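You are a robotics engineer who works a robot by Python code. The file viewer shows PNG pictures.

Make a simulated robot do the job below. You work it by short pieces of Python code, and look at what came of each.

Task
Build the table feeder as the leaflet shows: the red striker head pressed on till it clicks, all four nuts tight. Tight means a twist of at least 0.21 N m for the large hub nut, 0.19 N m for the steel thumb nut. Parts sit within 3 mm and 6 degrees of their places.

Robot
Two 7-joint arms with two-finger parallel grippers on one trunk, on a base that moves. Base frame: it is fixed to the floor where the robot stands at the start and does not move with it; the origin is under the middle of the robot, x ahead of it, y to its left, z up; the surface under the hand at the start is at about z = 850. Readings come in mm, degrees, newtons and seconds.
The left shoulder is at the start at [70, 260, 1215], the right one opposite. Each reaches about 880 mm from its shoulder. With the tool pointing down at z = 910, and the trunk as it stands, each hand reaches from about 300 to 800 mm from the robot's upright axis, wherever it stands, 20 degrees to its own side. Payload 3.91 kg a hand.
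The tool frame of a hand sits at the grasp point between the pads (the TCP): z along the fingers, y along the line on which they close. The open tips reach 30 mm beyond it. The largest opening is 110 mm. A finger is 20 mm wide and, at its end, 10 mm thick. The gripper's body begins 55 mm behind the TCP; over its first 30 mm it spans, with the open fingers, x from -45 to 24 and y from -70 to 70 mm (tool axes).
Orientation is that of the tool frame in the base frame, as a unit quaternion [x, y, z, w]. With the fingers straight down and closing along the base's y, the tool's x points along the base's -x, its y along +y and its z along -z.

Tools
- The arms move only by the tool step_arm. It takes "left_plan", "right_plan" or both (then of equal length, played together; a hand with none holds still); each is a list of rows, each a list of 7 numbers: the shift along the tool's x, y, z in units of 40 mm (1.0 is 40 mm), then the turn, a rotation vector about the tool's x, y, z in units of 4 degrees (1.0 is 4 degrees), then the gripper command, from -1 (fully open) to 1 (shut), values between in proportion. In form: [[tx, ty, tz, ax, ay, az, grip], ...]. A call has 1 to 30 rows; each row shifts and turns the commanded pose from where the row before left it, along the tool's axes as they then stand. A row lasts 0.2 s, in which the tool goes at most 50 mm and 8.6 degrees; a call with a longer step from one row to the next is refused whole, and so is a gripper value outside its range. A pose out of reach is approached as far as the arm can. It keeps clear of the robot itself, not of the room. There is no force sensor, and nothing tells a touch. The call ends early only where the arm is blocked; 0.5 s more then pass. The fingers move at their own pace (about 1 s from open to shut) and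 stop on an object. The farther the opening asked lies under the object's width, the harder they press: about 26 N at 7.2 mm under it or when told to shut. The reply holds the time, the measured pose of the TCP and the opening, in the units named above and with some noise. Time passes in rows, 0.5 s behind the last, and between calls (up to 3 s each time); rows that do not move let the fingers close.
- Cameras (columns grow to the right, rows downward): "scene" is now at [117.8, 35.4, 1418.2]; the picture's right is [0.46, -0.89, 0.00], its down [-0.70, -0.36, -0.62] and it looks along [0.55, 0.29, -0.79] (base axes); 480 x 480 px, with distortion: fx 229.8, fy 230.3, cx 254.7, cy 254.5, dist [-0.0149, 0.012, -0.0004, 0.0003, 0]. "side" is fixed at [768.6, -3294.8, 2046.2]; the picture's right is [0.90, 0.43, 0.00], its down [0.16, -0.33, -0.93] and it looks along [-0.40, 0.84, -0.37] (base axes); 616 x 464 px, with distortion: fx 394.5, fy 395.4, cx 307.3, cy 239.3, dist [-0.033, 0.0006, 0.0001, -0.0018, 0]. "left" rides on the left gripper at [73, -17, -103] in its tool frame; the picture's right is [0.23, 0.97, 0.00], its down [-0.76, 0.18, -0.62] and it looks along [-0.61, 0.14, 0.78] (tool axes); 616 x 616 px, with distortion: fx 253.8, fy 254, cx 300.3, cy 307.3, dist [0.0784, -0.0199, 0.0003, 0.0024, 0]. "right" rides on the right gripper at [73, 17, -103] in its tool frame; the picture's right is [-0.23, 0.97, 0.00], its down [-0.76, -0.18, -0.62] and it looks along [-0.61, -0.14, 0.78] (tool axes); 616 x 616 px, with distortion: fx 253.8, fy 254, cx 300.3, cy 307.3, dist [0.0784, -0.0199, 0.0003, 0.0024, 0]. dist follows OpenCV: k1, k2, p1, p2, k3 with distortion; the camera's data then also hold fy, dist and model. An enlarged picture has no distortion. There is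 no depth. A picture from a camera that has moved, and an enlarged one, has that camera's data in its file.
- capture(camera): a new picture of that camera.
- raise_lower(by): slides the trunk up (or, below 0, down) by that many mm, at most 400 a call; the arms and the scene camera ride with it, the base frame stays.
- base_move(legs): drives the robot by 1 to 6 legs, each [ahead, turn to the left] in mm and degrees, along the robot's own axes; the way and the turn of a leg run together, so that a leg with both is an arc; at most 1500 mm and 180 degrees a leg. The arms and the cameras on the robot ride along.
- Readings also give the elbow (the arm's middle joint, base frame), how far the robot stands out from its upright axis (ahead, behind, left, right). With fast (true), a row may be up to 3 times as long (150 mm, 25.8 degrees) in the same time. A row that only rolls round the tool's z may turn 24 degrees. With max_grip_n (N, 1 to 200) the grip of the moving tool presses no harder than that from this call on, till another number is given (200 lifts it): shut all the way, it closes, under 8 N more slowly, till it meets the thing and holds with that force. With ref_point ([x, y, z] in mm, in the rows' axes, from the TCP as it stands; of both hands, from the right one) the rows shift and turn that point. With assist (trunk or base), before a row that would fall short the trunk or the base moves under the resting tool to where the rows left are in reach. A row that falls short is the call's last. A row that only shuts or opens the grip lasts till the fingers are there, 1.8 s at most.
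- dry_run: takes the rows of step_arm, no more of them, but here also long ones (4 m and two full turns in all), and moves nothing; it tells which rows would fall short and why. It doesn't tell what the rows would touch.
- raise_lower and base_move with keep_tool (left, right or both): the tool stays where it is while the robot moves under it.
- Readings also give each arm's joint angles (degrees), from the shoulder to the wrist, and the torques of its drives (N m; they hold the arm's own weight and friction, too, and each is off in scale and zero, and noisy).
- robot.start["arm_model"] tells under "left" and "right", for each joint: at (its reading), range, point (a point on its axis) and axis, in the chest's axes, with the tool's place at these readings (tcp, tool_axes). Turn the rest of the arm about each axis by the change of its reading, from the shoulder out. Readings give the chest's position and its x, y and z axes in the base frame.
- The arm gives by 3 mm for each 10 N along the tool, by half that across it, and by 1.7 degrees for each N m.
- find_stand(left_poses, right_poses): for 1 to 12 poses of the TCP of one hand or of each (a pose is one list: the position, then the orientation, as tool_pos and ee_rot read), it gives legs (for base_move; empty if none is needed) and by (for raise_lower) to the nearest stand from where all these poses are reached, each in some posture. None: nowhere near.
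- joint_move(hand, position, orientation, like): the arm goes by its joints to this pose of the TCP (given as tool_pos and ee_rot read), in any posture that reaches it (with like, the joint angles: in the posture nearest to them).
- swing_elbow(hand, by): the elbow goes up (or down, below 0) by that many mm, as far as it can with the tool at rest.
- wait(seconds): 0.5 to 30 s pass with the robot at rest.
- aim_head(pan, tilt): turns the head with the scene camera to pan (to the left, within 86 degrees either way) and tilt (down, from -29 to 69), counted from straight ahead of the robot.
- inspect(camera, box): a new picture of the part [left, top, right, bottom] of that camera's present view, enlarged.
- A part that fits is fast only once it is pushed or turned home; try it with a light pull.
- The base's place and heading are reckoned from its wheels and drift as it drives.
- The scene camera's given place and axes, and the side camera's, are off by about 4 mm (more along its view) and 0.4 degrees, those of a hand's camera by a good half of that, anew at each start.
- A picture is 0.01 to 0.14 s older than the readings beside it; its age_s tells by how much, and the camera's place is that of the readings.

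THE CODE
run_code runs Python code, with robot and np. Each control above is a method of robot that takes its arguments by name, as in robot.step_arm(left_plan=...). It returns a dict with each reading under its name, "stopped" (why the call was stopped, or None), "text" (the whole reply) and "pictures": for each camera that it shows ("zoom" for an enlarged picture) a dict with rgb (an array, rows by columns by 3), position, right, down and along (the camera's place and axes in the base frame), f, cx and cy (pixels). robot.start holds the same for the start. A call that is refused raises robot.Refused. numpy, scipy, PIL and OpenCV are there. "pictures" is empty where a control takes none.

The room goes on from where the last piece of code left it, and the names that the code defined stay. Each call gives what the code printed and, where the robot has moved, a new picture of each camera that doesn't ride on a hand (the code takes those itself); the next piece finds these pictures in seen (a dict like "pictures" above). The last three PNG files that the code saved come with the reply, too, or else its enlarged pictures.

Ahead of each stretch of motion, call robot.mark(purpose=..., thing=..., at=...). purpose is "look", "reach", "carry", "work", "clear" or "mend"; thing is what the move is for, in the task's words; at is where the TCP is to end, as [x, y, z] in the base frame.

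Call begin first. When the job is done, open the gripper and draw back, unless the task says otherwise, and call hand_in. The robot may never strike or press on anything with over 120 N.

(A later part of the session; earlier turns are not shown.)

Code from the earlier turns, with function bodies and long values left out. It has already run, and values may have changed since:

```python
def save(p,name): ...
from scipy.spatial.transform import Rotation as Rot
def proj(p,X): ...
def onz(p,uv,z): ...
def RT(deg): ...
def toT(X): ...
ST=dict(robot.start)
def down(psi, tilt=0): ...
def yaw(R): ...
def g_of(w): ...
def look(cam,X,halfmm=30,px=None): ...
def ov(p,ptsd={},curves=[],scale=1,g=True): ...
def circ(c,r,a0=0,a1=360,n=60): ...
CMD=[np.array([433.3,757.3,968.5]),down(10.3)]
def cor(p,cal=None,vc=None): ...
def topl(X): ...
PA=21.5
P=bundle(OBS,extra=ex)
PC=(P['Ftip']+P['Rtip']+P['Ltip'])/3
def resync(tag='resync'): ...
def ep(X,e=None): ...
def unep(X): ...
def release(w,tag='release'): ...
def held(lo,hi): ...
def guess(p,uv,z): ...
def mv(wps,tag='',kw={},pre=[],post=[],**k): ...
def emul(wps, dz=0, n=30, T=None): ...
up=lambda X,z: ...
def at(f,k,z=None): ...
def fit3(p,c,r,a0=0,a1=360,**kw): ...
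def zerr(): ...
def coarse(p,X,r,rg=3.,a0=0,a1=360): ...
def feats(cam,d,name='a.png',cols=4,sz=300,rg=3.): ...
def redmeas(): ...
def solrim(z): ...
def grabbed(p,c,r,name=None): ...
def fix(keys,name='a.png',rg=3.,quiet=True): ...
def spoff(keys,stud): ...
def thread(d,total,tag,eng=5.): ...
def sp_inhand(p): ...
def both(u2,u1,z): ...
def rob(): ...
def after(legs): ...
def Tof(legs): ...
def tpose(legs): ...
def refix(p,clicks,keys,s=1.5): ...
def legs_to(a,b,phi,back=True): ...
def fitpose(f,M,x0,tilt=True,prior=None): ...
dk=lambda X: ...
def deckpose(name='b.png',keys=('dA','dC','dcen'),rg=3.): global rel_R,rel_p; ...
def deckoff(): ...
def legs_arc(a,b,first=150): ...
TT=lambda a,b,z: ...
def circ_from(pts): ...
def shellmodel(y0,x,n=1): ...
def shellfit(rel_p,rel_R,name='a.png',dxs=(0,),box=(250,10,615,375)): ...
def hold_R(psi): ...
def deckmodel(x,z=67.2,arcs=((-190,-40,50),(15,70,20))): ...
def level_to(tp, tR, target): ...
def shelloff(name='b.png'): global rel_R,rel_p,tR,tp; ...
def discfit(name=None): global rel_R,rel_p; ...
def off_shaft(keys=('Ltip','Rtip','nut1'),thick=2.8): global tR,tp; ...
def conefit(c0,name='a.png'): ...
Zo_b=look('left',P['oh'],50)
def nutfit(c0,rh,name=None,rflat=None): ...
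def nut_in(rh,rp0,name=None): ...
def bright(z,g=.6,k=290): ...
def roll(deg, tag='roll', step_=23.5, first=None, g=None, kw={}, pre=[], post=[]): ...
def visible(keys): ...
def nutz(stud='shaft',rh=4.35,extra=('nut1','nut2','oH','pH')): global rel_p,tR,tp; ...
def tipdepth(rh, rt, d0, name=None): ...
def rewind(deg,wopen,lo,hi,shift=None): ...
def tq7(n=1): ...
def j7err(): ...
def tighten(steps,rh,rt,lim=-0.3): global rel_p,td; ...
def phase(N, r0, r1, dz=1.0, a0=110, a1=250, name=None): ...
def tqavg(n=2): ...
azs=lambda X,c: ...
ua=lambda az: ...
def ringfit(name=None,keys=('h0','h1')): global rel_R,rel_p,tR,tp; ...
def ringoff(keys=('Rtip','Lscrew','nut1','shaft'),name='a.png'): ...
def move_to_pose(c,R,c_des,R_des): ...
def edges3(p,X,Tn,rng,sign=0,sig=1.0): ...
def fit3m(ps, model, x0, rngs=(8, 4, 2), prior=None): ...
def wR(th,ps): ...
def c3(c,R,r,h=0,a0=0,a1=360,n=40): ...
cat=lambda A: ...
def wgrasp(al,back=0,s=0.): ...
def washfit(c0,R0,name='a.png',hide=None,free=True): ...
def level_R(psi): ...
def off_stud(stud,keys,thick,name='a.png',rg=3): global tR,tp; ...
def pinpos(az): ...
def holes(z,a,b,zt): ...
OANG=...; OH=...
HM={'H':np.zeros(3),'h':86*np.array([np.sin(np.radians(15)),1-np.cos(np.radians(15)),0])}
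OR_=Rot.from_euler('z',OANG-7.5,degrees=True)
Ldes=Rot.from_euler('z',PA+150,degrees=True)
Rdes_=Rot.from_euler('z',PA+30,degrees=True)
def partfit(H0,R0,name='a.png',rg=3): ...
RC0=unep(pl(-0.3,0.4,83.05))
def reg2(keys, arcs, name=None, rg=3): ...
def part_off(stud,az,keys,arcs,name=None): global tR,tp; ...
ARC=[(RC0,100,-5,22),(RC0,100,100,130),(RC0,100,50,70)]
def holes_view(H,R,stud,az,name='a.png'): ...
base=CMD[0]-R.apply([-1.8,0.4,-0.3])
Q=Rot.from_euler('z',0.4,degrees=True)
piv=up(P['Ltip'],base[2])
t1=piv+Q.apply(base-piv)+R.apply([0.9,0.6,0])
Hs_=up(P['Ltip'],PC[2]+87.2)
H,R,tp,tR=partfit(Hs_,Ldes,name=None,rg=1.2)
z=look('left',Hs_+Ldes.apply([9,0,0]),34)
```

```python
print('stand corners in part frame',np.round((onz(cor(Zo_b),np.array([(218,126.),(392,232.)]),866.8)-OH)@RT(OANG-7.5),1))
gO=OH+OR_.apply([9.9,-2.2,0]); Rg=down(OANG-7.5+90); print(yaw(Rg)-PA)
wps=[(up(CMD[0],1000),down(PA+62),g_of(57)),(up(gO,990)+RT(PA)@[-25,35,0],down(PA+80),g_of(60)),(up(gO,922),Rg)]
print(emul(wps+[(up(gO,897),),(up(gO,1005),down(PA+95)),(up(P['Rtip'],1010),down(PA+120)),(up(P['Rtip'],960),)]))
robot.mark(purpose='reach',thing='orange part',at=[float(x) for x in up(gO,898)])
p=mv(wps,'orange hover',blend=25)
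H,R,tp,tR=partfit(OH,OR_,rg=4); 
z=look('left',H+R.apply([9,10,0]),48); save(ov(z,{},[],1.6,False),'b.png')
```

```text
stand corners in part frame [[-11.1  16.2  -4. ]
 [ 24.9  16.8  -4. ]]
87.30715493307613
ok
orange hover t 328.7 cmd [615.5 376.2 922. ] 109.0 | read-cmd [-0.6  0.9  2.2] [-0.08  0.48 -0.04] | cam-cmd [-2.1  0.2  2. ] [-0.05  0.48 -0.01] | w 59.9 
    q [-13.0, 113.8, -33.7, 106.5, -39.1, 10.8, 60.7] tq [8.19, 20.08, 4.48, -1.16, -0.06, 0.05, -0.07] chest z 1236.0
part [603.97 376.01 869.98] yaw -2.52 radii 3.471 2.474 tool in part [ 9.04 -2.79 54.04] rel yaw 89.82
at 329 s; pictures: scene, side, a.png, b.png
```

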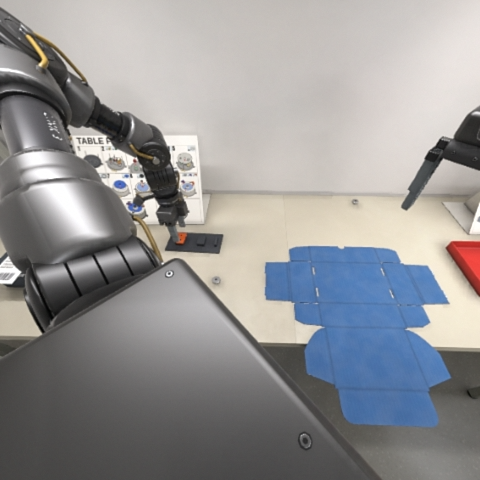

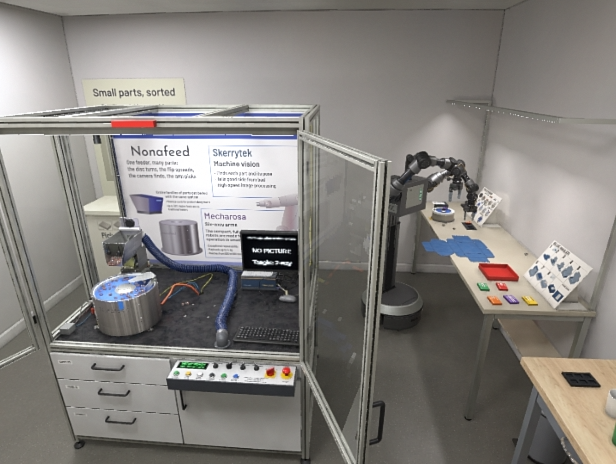

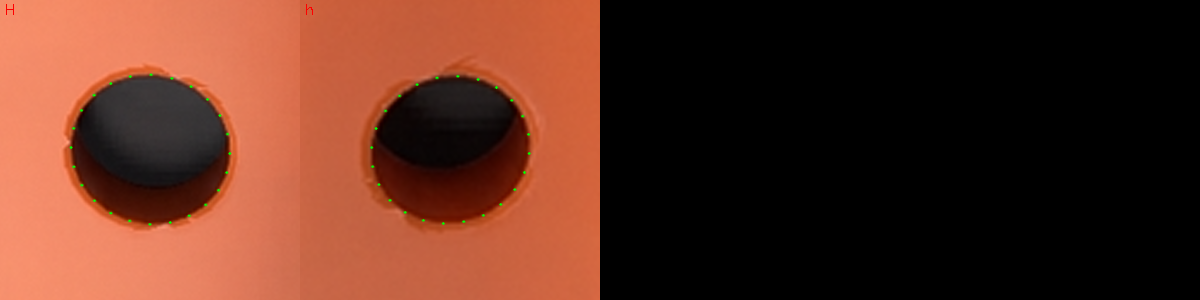

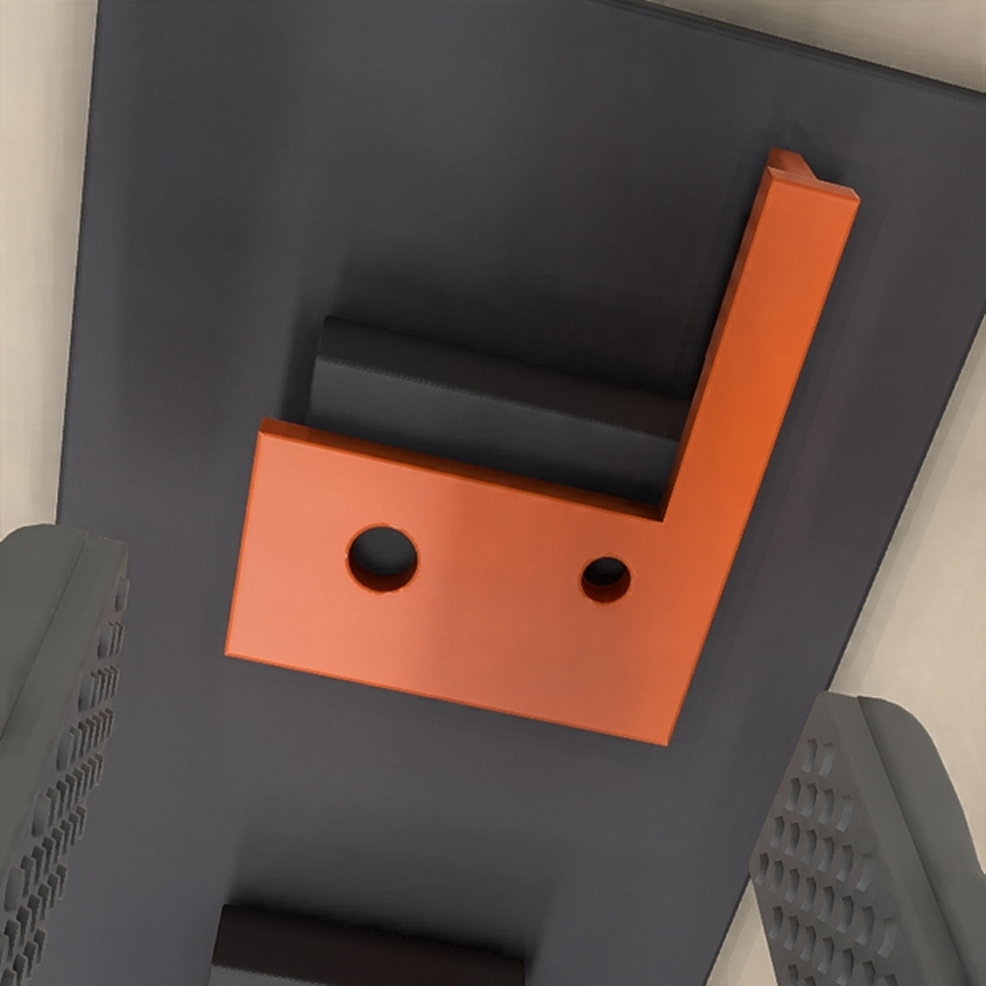

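```python
dd=R.apply([0.7,0.5,-26.6])
p=mv([(CMD[0]+dd*[1,1,.4],None,g_of(58)),(CMD[0]+dd,)],'orange down',v=12,blend=5)
H,R,tp,tR=partfit(H,R,name=None); r_=R.inv().apply(tp-H)
if abs(r_[0]-9.9)>0.9 or abs(r_[2]-27.2)>0.7:
    p=mv([(CMD[0]+R.apply([(9.9-r_[0])*.8,0,27.2-r_[2]]),)],'orange grip',post=[1.0])
else: p=mv([],'orange grip',post=[1.0])
held(44,50)
H,R,tp,tR=partfit(H,R,name='a.png'); rel_p,rel_R=tR.inv().apply(H-tp),tR.inv()*R; PT=4.0
```

```text
orange down t 329.9 cmd [616.  376.9 895.4] 109.0 | read-cmd [-1.   0.4  0.4] [-0.11  0.64 -0.04] | cam-cmd [-2.1 -1.   0.8] [-0.07  0.51 -0.05] | w 58.1 
    q [-16.9, 109.8, -30.5, 104.3, -39.7, 8.4, 59.2] tq [8.23, 19.13, 4.39, -0.84, -0.11, -0.03, -0.05] chest z 1236.0
part [603.81 375.17 870.34] yaw -2.54 radii 3.472 2.48 tool in part [ 9.78 -2.65 25.89] rel yaw 89.8
orange grip t 331.1 cmd [616.1 376.9 896.7] 109.0 | read-cmd [-0.7 -1.5  2.1] [-0.11  0.64 -0.04] | cam-cmd [-1.4 -0.7  1.1] [-0.15  0.35 -0.03] | w 46.8 
    q [-16.5, 110.1, -30.7, 104.5, -39.8, 8.5, 59.4] tq [8.18, 19.99, 4.42, -1.07, -0.15, 0.12, -0.13] chest z 1236.0
part [604.2  375.16 870.82] yaw -2.68 radii 3.476 2.484 tool in part [10.31 -2.4  27.  ] rel yaw 89.95
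at 331 s; pictures: scene, side, a.png
```

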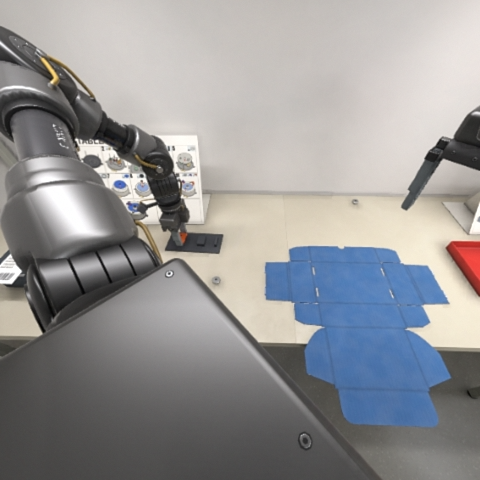

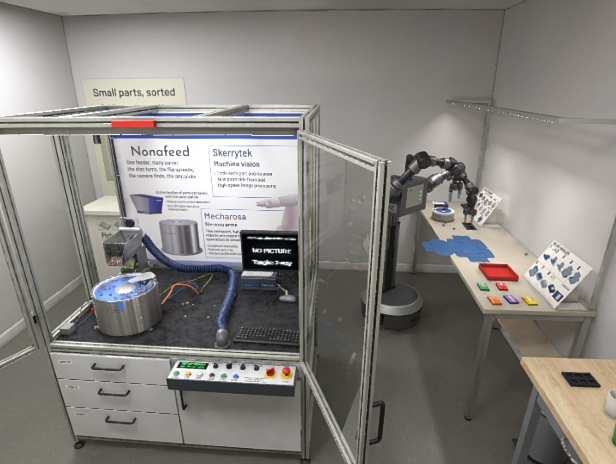

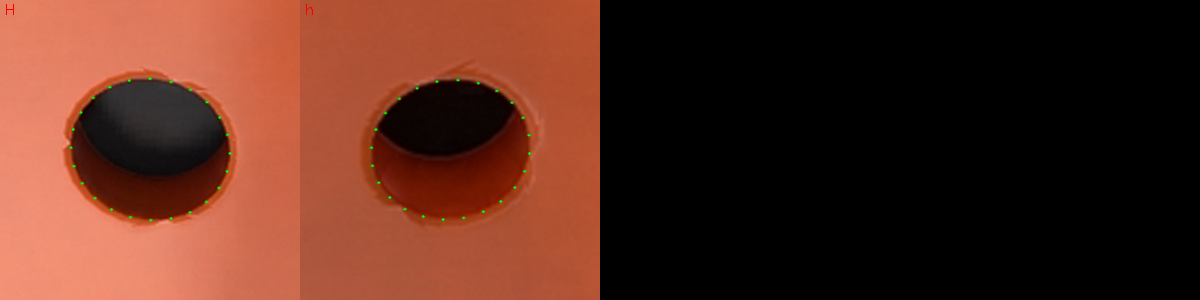

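```python
Rp=Rdes_*rel_R.inv(); hov=P['Rtip']+[0,0,PT+6-1.5]-Rp.apply(rel_p)+RT(PA)@np.array([1.2,.6,0])
robot.mark(purpose='carry',thing='orange part',at=[float(x) for x in hov-[0,0,22]])
wps=[(up(CMD[0],960),),(up(CMD[0],1008)+(hov-CMD[0])*[.3,.3,0],down(PA+102)),(up(hov,1010),Rp),(hov,Rp)]
p=mv(wps,'orange carry',blend=20)
save(ov(p,{k:P[k] for k in ['shaft','nut1','nut2','Ltip','Rtip','Ftip','Lscrew','Rscrew']},[],1.5),'b.png')
ARO=[(RC0,74,-20,30),(RC0,74,-135,-95),(RC0,100,-135,-100)]
d,d2,H,R=part_off('Rtip',-60,('shaft',),ARO,None)
z=look('left',H+R.apply([9,5,0]),34); save(ov(z,{'R':P['Rtip']},[circ(H,3.46,n=30)[0],circ(H+R.apply(HM['h']),2.48,n=24)[0],circ(up(P['Rtip'],PC[2]+83.1),3,n=30)[0],circ(ep(RC0),74,PA-120,PA,90)[0],circ(ep(RC0)+86*ua(-45.04),2,n=20)[0]],1.7,False),'a.png')
```

```text
orange carry t 333.3 cmd [455.8 399.6 986.2] 141.7 | read-cmd [-3.7 -0.  -0.1] [-0.19  0.08  0.07] | cam-cmd [-3.   0.5 -0.4] [-0.19  0.03  0.12] | w 46.8 
    q [19.5, 130.5, -74.4, 130.3, -31.1, 5.1, 85.6] tq [-0.63, 16.87, 3.71, -0.23, -0.21, 0.05, -0.07] chest z 1237.4
view [ 0.13  0.05  0.    0.89 -1.08 -0.06] pts [3.6] arc 0.74 90
to stud [ 1.05 -0.78 -4.09] to pin [  0.74  -0.46 -21.  ] dyaw -0.12 tilt [0.11 0.03]
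at 333 s; pictures: scene, side, b.png, a.png
```

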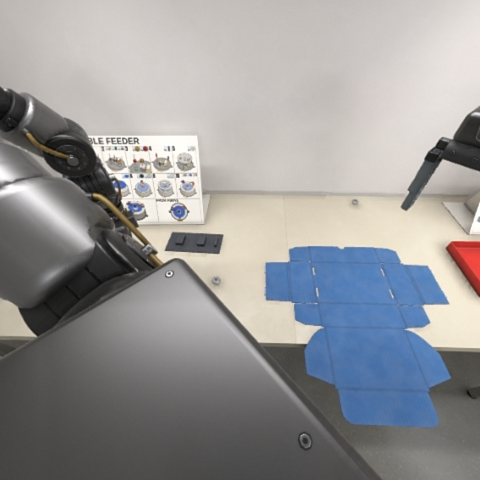

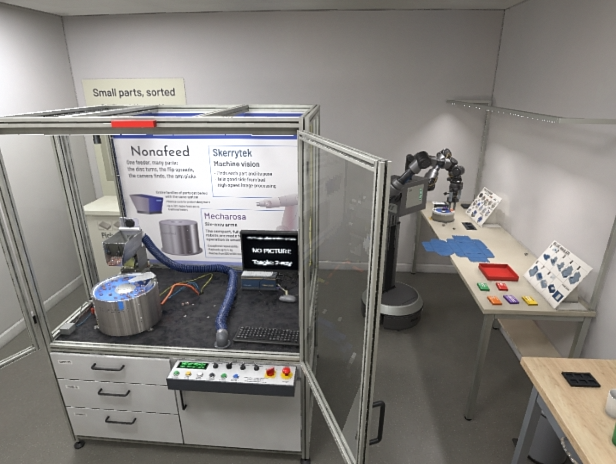

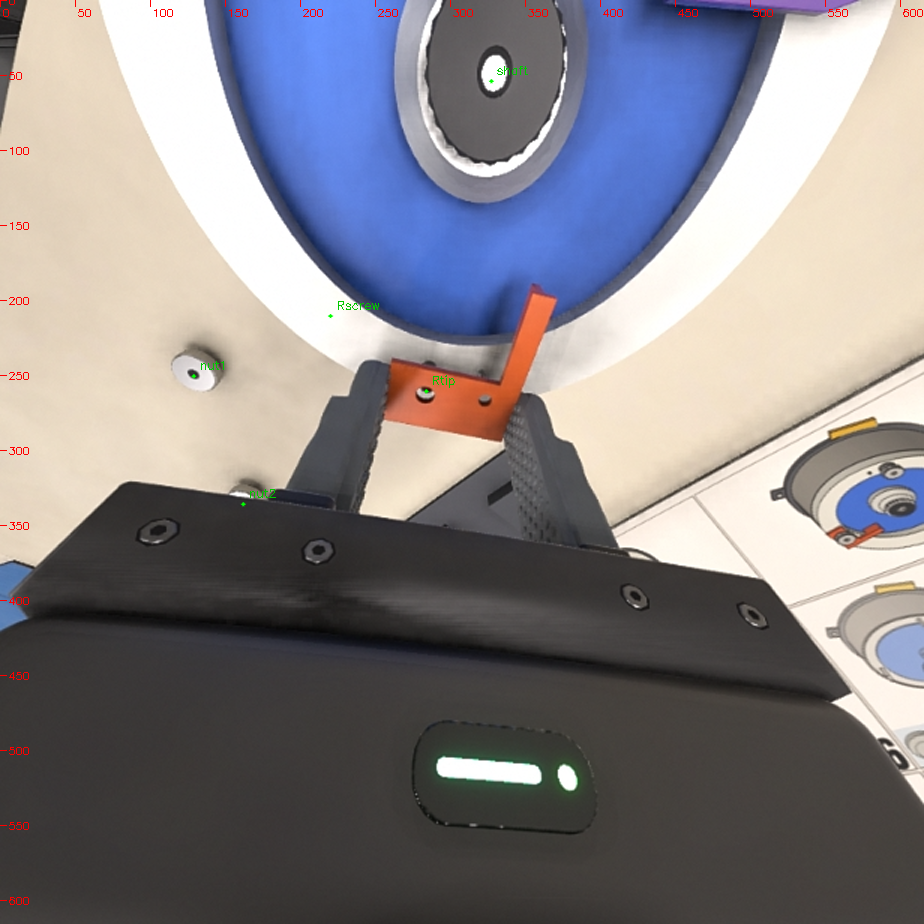

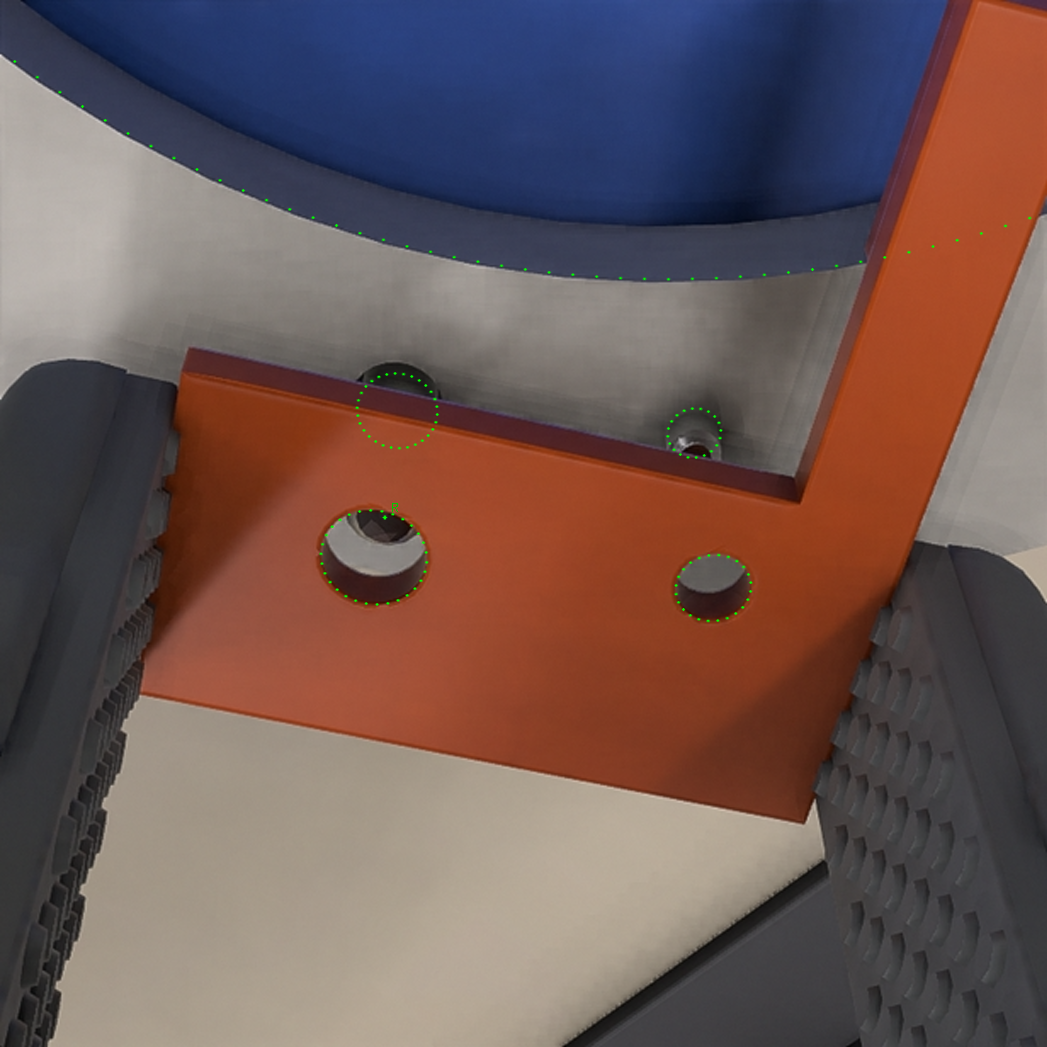

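```python
KO=('shaft','nut1')
p=mv([(CMD[0]+d*[.75,.75,1]+[0,0,1.4],)],'orange hover',v=4)
d,d2,H,R=part_off('Rtip',-60,KO,ARO)
if np.linalg.norm(d[:2])<1.0:
    p=mv([(CMD[0]+d*[.6,.6,1]+[0,0,-4.5],)],'orange start',v=3); d,d2,H,R=part_off('Rtip',-60,KO,ARO); print(zerr())
z=look('left',H+R.apply([9,5,0]),34); save(ov(z,{'R':P['Rtip']},[circ(H,3.46,n=30)[0],circ(H+R.apply(HM['h']),2.48,n=24)[0]],1.7,False),'a.png')
```

```text
orange hover t 333.9 cmd [456.7 399.4 983.5] 141.7 | read-cmd [-2.4  1.2 -0.5] [-0.19  0.08  0.07] | cam-cmd [-2.1 -0.6  0.5] [-0.22  0.15  0.08] | w 46.8 
    q [19.3, 130.0, -74.1, 130.0, -31.1, 4.9, 85.8] tq [-0.53, 15.89, 3.17, -0.64, -0.18, 0.0, -0.06] chest z 1237.4
view [ 0.05  0.02 -0.    0.69 -0.15 -0.37] pts [5.7 0.3] arc 0.61 90
to stud [-0.31  0.2  -1.98] to pin [ -0.63   0.54 -18.84] dyaw -0.07 tilt [0.21 0.09]
orange start t 335.0 cmd [456.5 399.4 977. ] 141.7 | read-cmd [-0.4 -0.5  1.2] [-0.19  0.08  0.07] | cam-cmd [-1.4  0.   1.1] [-0.16  0.15 -0.05] | w 46.8 
    q [19.3, 129.0, -74.6, 129.7, -31.0, 4.1, 85.7] tq [-0.06, 16.51, 3.04, -1.09, -0.08, -0.03, -0.14] chest z 1237.4
view [ 0.01  0.01  0.11  0.42 -0.91 -0.39] pts [5.5 0.9] arc 0.62 90
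to stud [-0.5   0.39  3.88] to pin [ -0.83   0.73 -12.98] dyaw -0.06 tilt [0.2  0.08]
1.1723244501396266
at 335 s; pictures: scene, side, a.png
```

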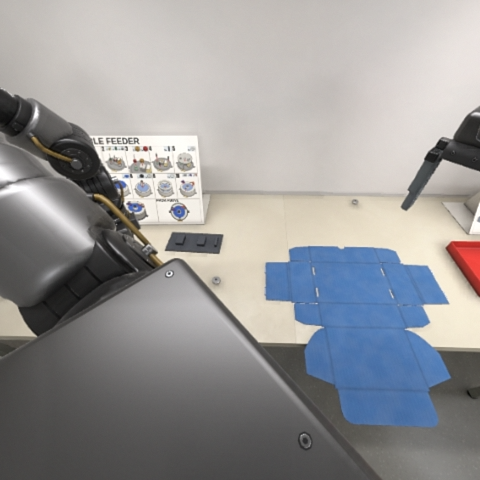

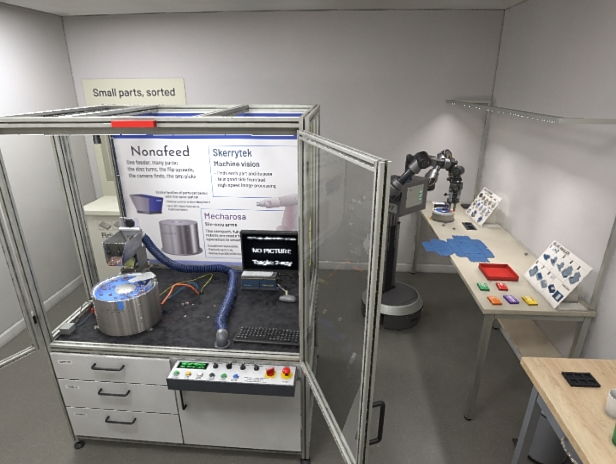

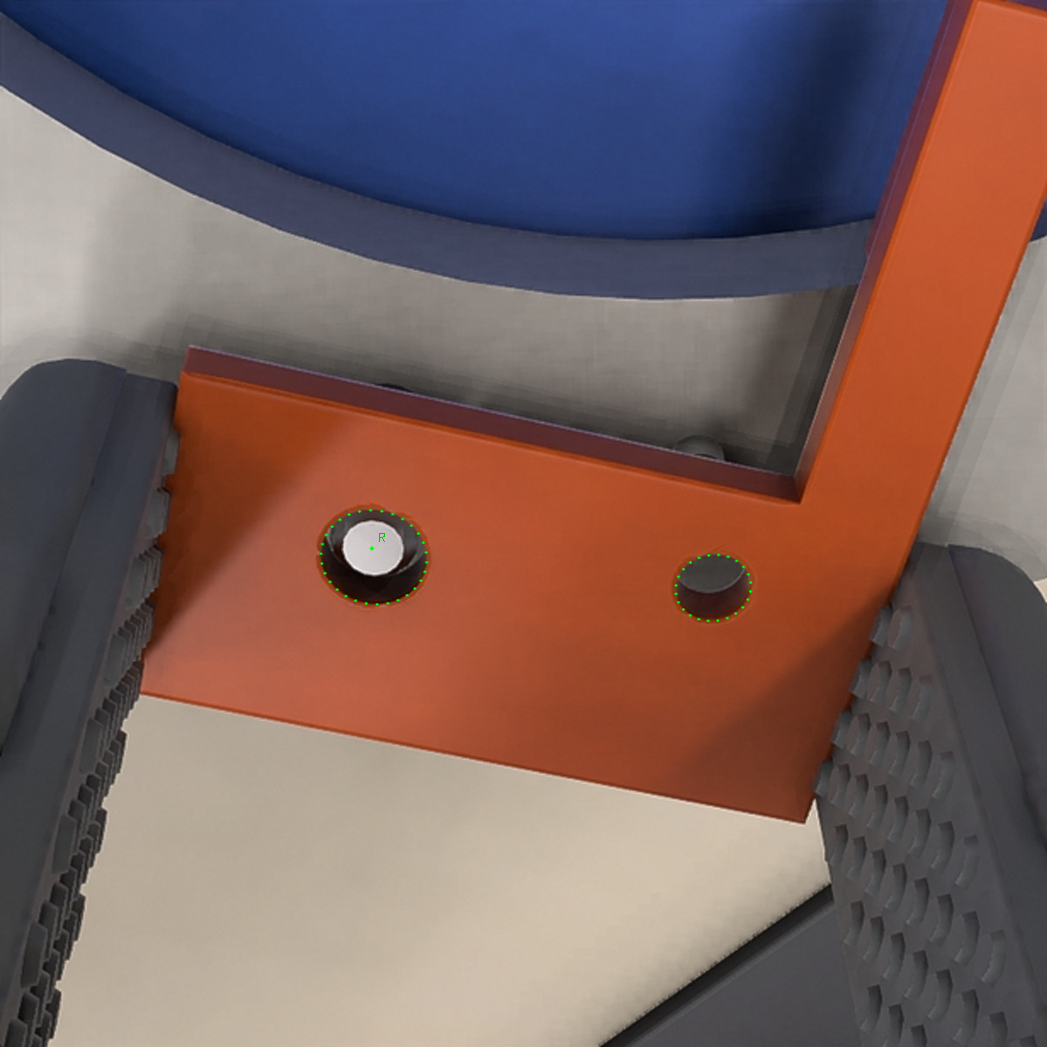

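```python
Q=Rot.from_euler('z',0.8,degrees=True); piv=up(P['Rtip'],CMD[0][2]); t1=piv+Q.apply(CMD[0]-piv)+RT(PA)@np.array([-.55,.45,0])
p=mv([(t1-[0,0,4],Q*CMD[1]),(t1-[0,0,11.9],)],'orange down',v=4,blend=1)
d,d2,H,R=part_off('Rtip',-60,('Rtip','nut1'),ARO); print(zerr(),topl(H)); holes_view(H,R,'Rtip',-60)
```

```text
orange down t 336.5 cmd [455.7 399.8 965.1] 142.5 | read-cmd [-1.4 -1.2  1.7] [-0.19  0.08 -0.15] | cam-cmd [-2.4 -0.8  1.1] [-0.26  0.12 -0.25] | w 46.8 
    q [19.5, 127.3, -75.7, 129.4, -30.5, 2.5, 85.9] tq [-0.71, 16.28, 3.68, -0.25, -0.1, 0.05, -0.02] chest z 1237.4
view [ 0.09 -0.04  0.03  1.   -0.14  0.09] pts [1.8 0.4] arc 0.29 90
to stud [ 0.45 -0.22 15.31] to pin [ 0.25 -0.04 -1.56] dyaw -0.58 tilt [0.13 0.13]
1.4199230094876611 [ 42.556 -74.254  88.686]
at 336 s; pictures: scene, side, a.png
```

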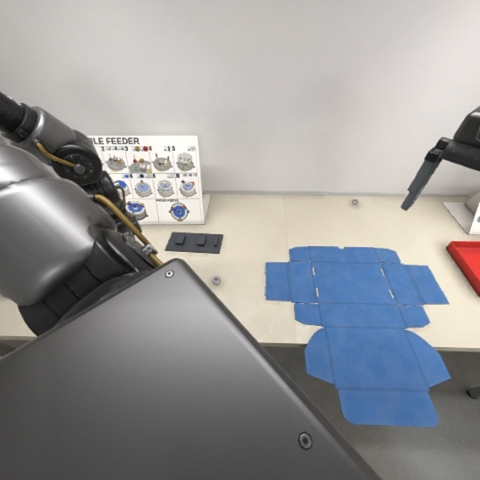

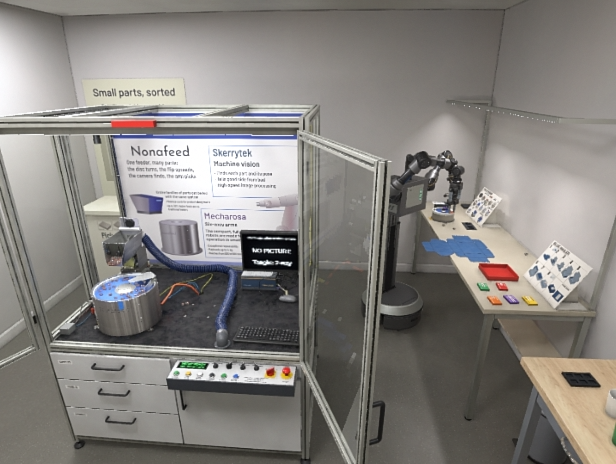

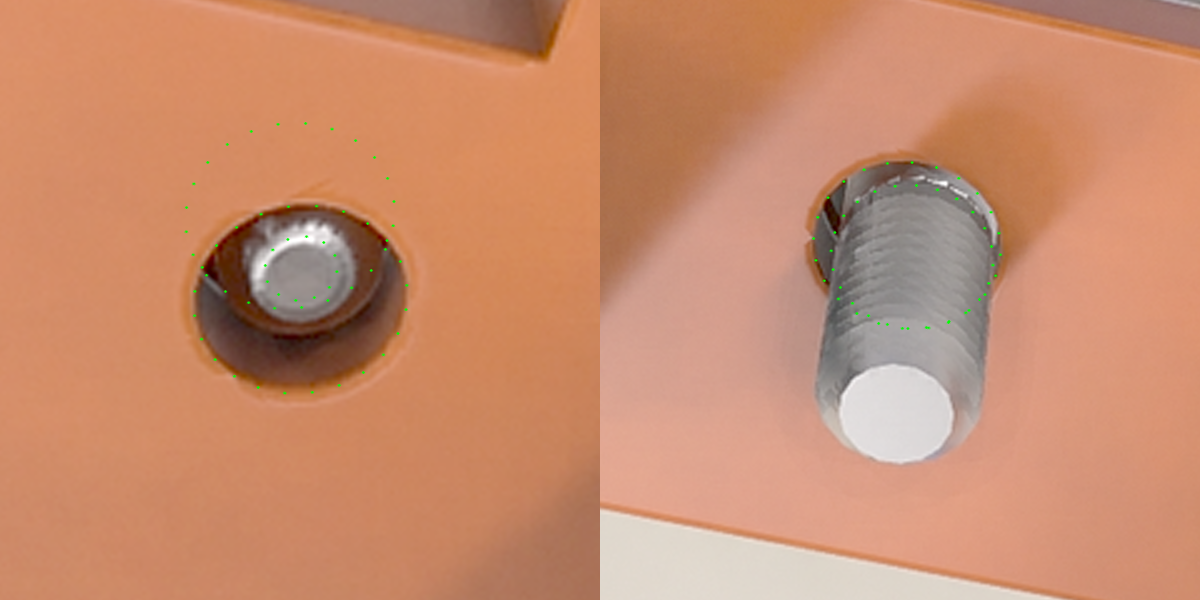

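```python
robot.mark(purpose='clear',thing='orange part',at=[float(x) for x in CMD[0]])
release(57)
tp,tR=reg2(('Rtip','nut1'),ARO); Hs_=up(P['Rtip'],PC[2]+87.1); holes_view(Hs_,Rdes_,'Rtip',-60)
z=look('scene',TT(951,-543,863),30); N3=guess(z,np.array(proj(cor(z),TT(951,-543,863))[0]),863.3); save(ov(z,{'n':TT(951,-543,863)},[],2),'b.png'); Zn3=z
for nm in ('nut1','nut2'):
  for dz in (0,50,100):
    N=P[nm]; out=[]
    for st in ('Ftip','Rtip','Ltip'):
        out.append(emul([(up(CMD[0],max(1000,CMD[0][2]+dz)),),(up(N,990),down(PA+110)),(up(N,885),),(up(N,1000),down(PA+130)),(up(P[st],1002),down(PA+190)),(up(P[st],968),down(PA+200))],dz)[:60])
    print(nm,dz,out)
```

```text
release t 337.0 cmd [455.7 399.8 965.1] 142.5 | read-cmd [-1.1 -1.   1.4] [-0.19  0.08 -0.15] | cam-cmd [-2.1 -0.6  0.8] [-0.27  0.13 -0.25] | w 56.6 
    q [19.4, 127.3, -75.7, 129.3, -30.5, 2.5, 85.9] tq [-0.24, 16.73, 3.34, -0.17, -0.12, -0.05, -0.03] chest z 1237.4
view [ 0.11 -0.05  0.04  1.02 -0.13  0.08] pts [1.7 0.4] arc 0.29 90
nut1 0 ['[1, 2, 3, 4](row 5: joint 4 at its end (1 is at the shoulder', '[1, 2, 3, 4](row 6: joint 4 at its end (1 is at the shoulder', '[1, 2, 3, 4](row 5: joint 4 at its end (1 is at the shoulder']
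nut1 50 ['[1, 2, 3, 4](row 6: joint 4 at its end (1 is at the shoulder', '[1, 2, 3, 4](row 6: joint 4 at its end (1 is at the shoulder', '[1, 2, 3, 4](row 5: joint 4 at its end (1 is at the shoulder']
nut1 100 ['[1, 2, 3, 4](row 10: joint 4 at its end (1 is at the shoulde', '[1, 2, 3, 4](row 10: joint 4 at its end (1 is at the shoulde', '[1, 2, 3, 4](row 8: joint 4 at its end (1 is at the shoulder']
nut2 0 ['[1, 3, 4, 5](row 8: joint 2, 4 at its end (1 is at the shoul', '[1, 3, 4](row 9: joint 2, 4 at its end (1 is at the shoulder', '[1, 3, 4](row 7: joint 2, 4 at its end (1 is at the shoulder']
nut2 50 ['[4, 5](row 15: joint 2, 4 at its end (1 is at the shoulder);', 'ok', 'ok']
nut2 100 ['[4, 5](row 16: joint 4 at its end (1 is at the shoulder); sh', 'ok', 'ok']
at 337 s; pictures: scene, side, a.png, b.png
```

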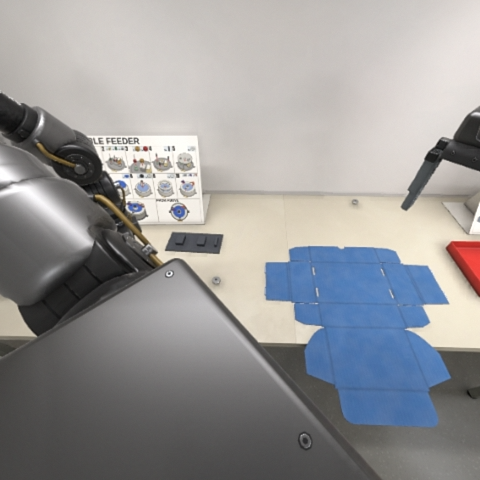

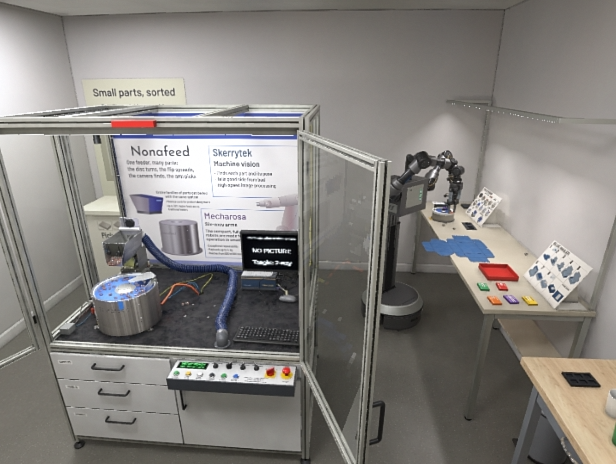

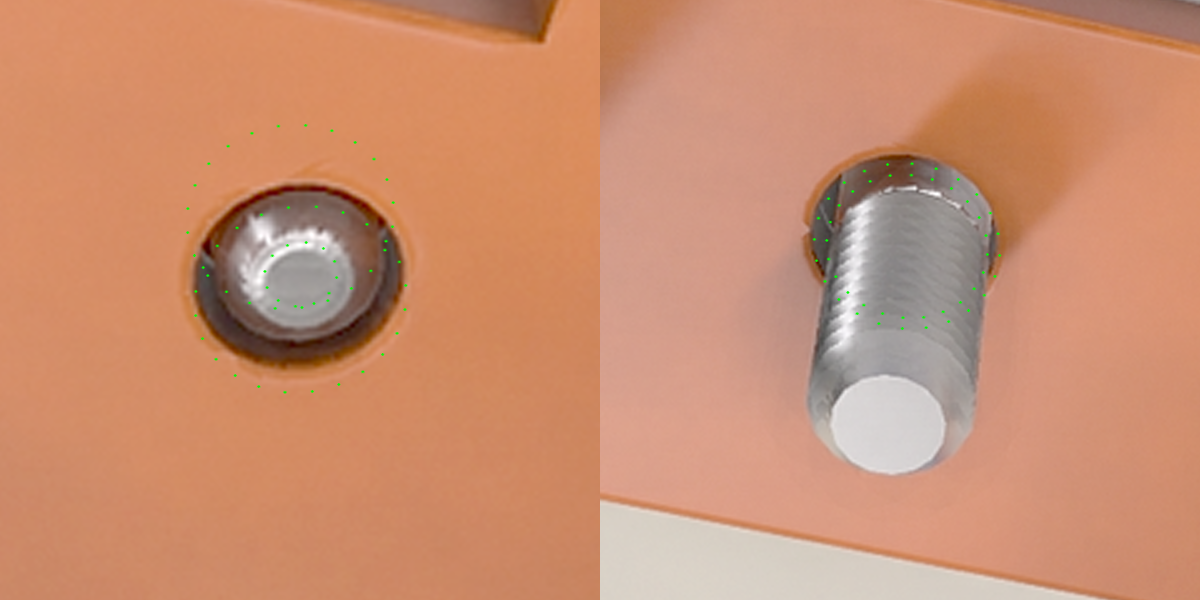

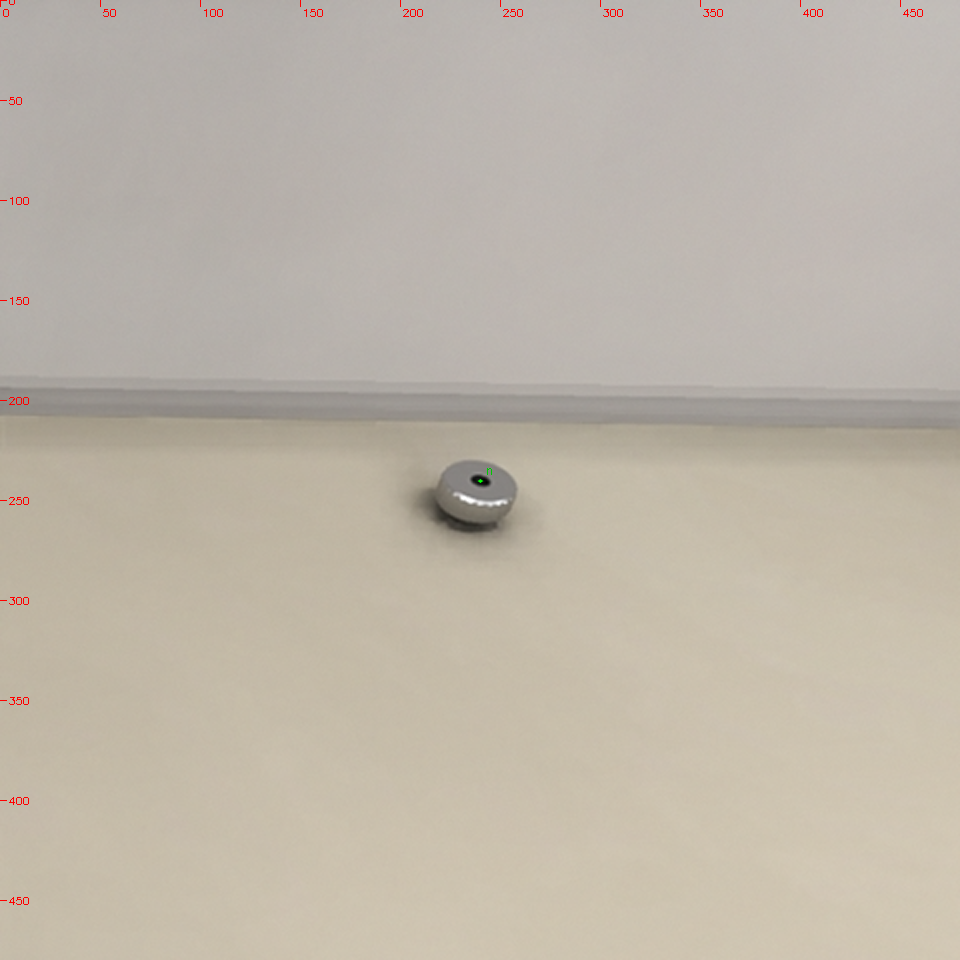

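```python
print('table back edge',np.round(toT(unep(onz(cor(Zn3),np.array([(20,209.),(240,212.),(460,214.)]),850.6)))))
N3=TT(951,-543,863.3)
def n3pose(al,psi,back=0,xo=-4.):
    R=down(PA+psi,al); return N3-[0,0,4]-R.apply([xo,0,28.5+back]),R
for L in ([[0,-30]],[[0,-42]],[[100,-42]],[[180,-42]]):
    T=Tof(L); sh=tpose(L)[3]; psi=np.degrees(np.arctan2(-543-sh[1],951-sh[0])); print(L,tpose(L),round(psi))
    for al in (15,25,35):
        out=[]
        for dz in (0,-60,-110):
            g,R=n3pose(al,psi); g1,_=n3pose(al,psi,25)
            out.append(emul([(up(CMD[0],1000),),T(TT(740,-400,1000),down(PA+psi+25,al*.5)),T(g1+[0,0,25],R),T(g,R)],dz)[:70])
        print('  ',al,out)
```

```text
table back edge [[1001. -403.  851.]
 [1001. -560.  851.]
 [1002. -717.  851.]]
[[0, -30]] (array([  51., -116.]), np.float64(-76.5), 'shoulder', array([ 320., -124.])) -34
   15 ['[2, 3](row 22: joint 1 at its end (1 is at the shoulder); short by 6.0', '[2, 3](row 22: joint 1 at its end (1 is at the shoulder); short by 23.', '[2, 3](row 24: joint 1 at its end (1 is at the shoulder); short by 5.0']
   25 ['[2, 3](row 23: joint 1 at its end (1 is at the shoulder); short by 6.0', '[2, 3](row 24: joint 1 at its end (1 is at the shoulder); short by 16.', '[3](row 26: joint 1 at its end (1 is at the shoulder); short by 36.0 m']
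   35 ['[2, 3](row 24: joint 1 at its end (1 is at the shoulder); short by 9.0', '[3](row 25: joint 1 at its end (1 is at the shoulder); short by 35.0 m', 'ok']
[[0, -42]] (array([  51., -116.]), np.float64(-88.5), 'shoulder', array([ 312., -180.])) -30
   15 ['[2, 3](row 23: joint 1 at its end (1 is at the shoulder); short by 14.', '[2, 3](row 22: joint 1 at its end (1 is at the shoulder); short by 7.0', '[3](row 24: joint 1 at its end (1 is at the shoulder); short by 3.0 mm']
   25 ['ok', '[3](row 24: joint 1 at its end (1 is at the shoulder); short by 5.0 mm', 'ok']
   35 ['ok', 'ok', 'ok']
[[100, -42]] (array([  88., -207.]), np.float64(-88.5), 'shoulder', array([ 349., -270.])) -24
   15 ['ok', 'ok', 'ok']
   25 ['ok', 'ok', 'ok']
   35 ['ok', 'ok', 'ok']
[[180, -42]] (array([ 118., -279.]), np.float64(-88.5), 'shoulder', array([ 379., -343.])) -19
   15 ['ok', 'ok', 'ok']
   25 ['ok', 'ok', 'ok']
   35 ['ok', 'ok', 'ok']
at 337 s; pictures: scene, side
```

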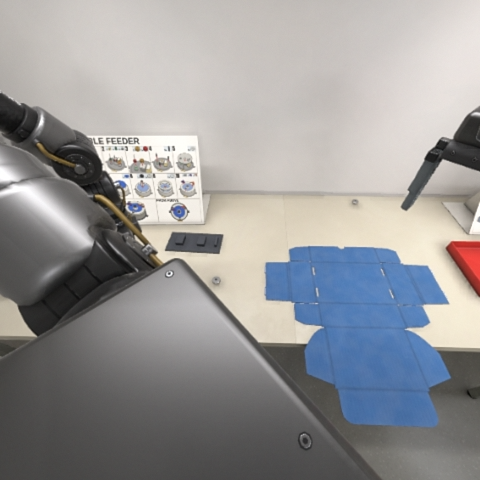

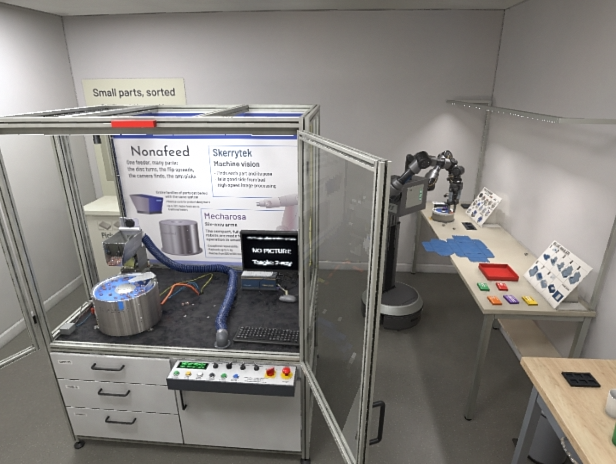

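```python
robot.mark(purpose='clear',thing='orange part',at=[float(x) for x in up(CMD[0],1000)])
p=mv([(up(CMD[0],985),),(up(CMD[0],1003)+RT(PA)@[22,-14,0],down(PA+100),g_of(45))],'lift',v=32,blend=12)
tp,tR=reg2(('Rtip','nut1','shaft'),ARO[:2]); save(ov(p,{},[],1.5,False),'a.png')
g,R=n3pose(33,-30)
robot.mark(purpose='reach',thing='steel thumb nut',at=[float(x) for x in g])
ST.update(robot.base_move(legs=[[0,-43]])); CMD0=CMD[0].copy(); p=resync('turned')
z=look('scene',N3,30); save(ov(z,{'n':N3},[],2),'b.png'); Zn3=z
```

```text
lift t 338.8 cmd [ 481.3  394.9 1003. ] 121.7 | read-cmd [-0.9  0.5 -0.5] [-0.2   0.11  0.05] | cam-cmd [-1.4  0.7 -0.3] [-0.25  0.13  0.13] | w 44.9 
    q [16.8, 130.9, -67.1, 128.5, -33.5, 8.5, 68.8] tq [1.55, 16.28, 3.18, -1.05, -0.05, -0.07, -0.09] chest z 1237.4
view [ 0.49 -0.03 -0.01 -0.44  2.23  8.11] pts [10.8 12.8  5.4] arc 1.43 28
robot [86.1, -86.2, -67.8] T [  48. -112.] stop None
turned t 341.4 cmd [ 704.1   -5.2 1001.2] 78.9 | read-cmd [1.2 0.5 0.6] [-0.05 -0.03  0.1 ] | cam-cmd [-1.2 -0.5  1.2] [ 0.05  0.03 -0.1 ] | w 44.9 
    q [16.6, 130.8, -66.9, 128.4, -33.7, 8.7, 68.9] tq [1.22, 17.25, 3.61, -1.27, 0.0, 0.14, -0.18] chest z 1236.7
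at 341 s; pictures: scene, side, a.png, b.png
```

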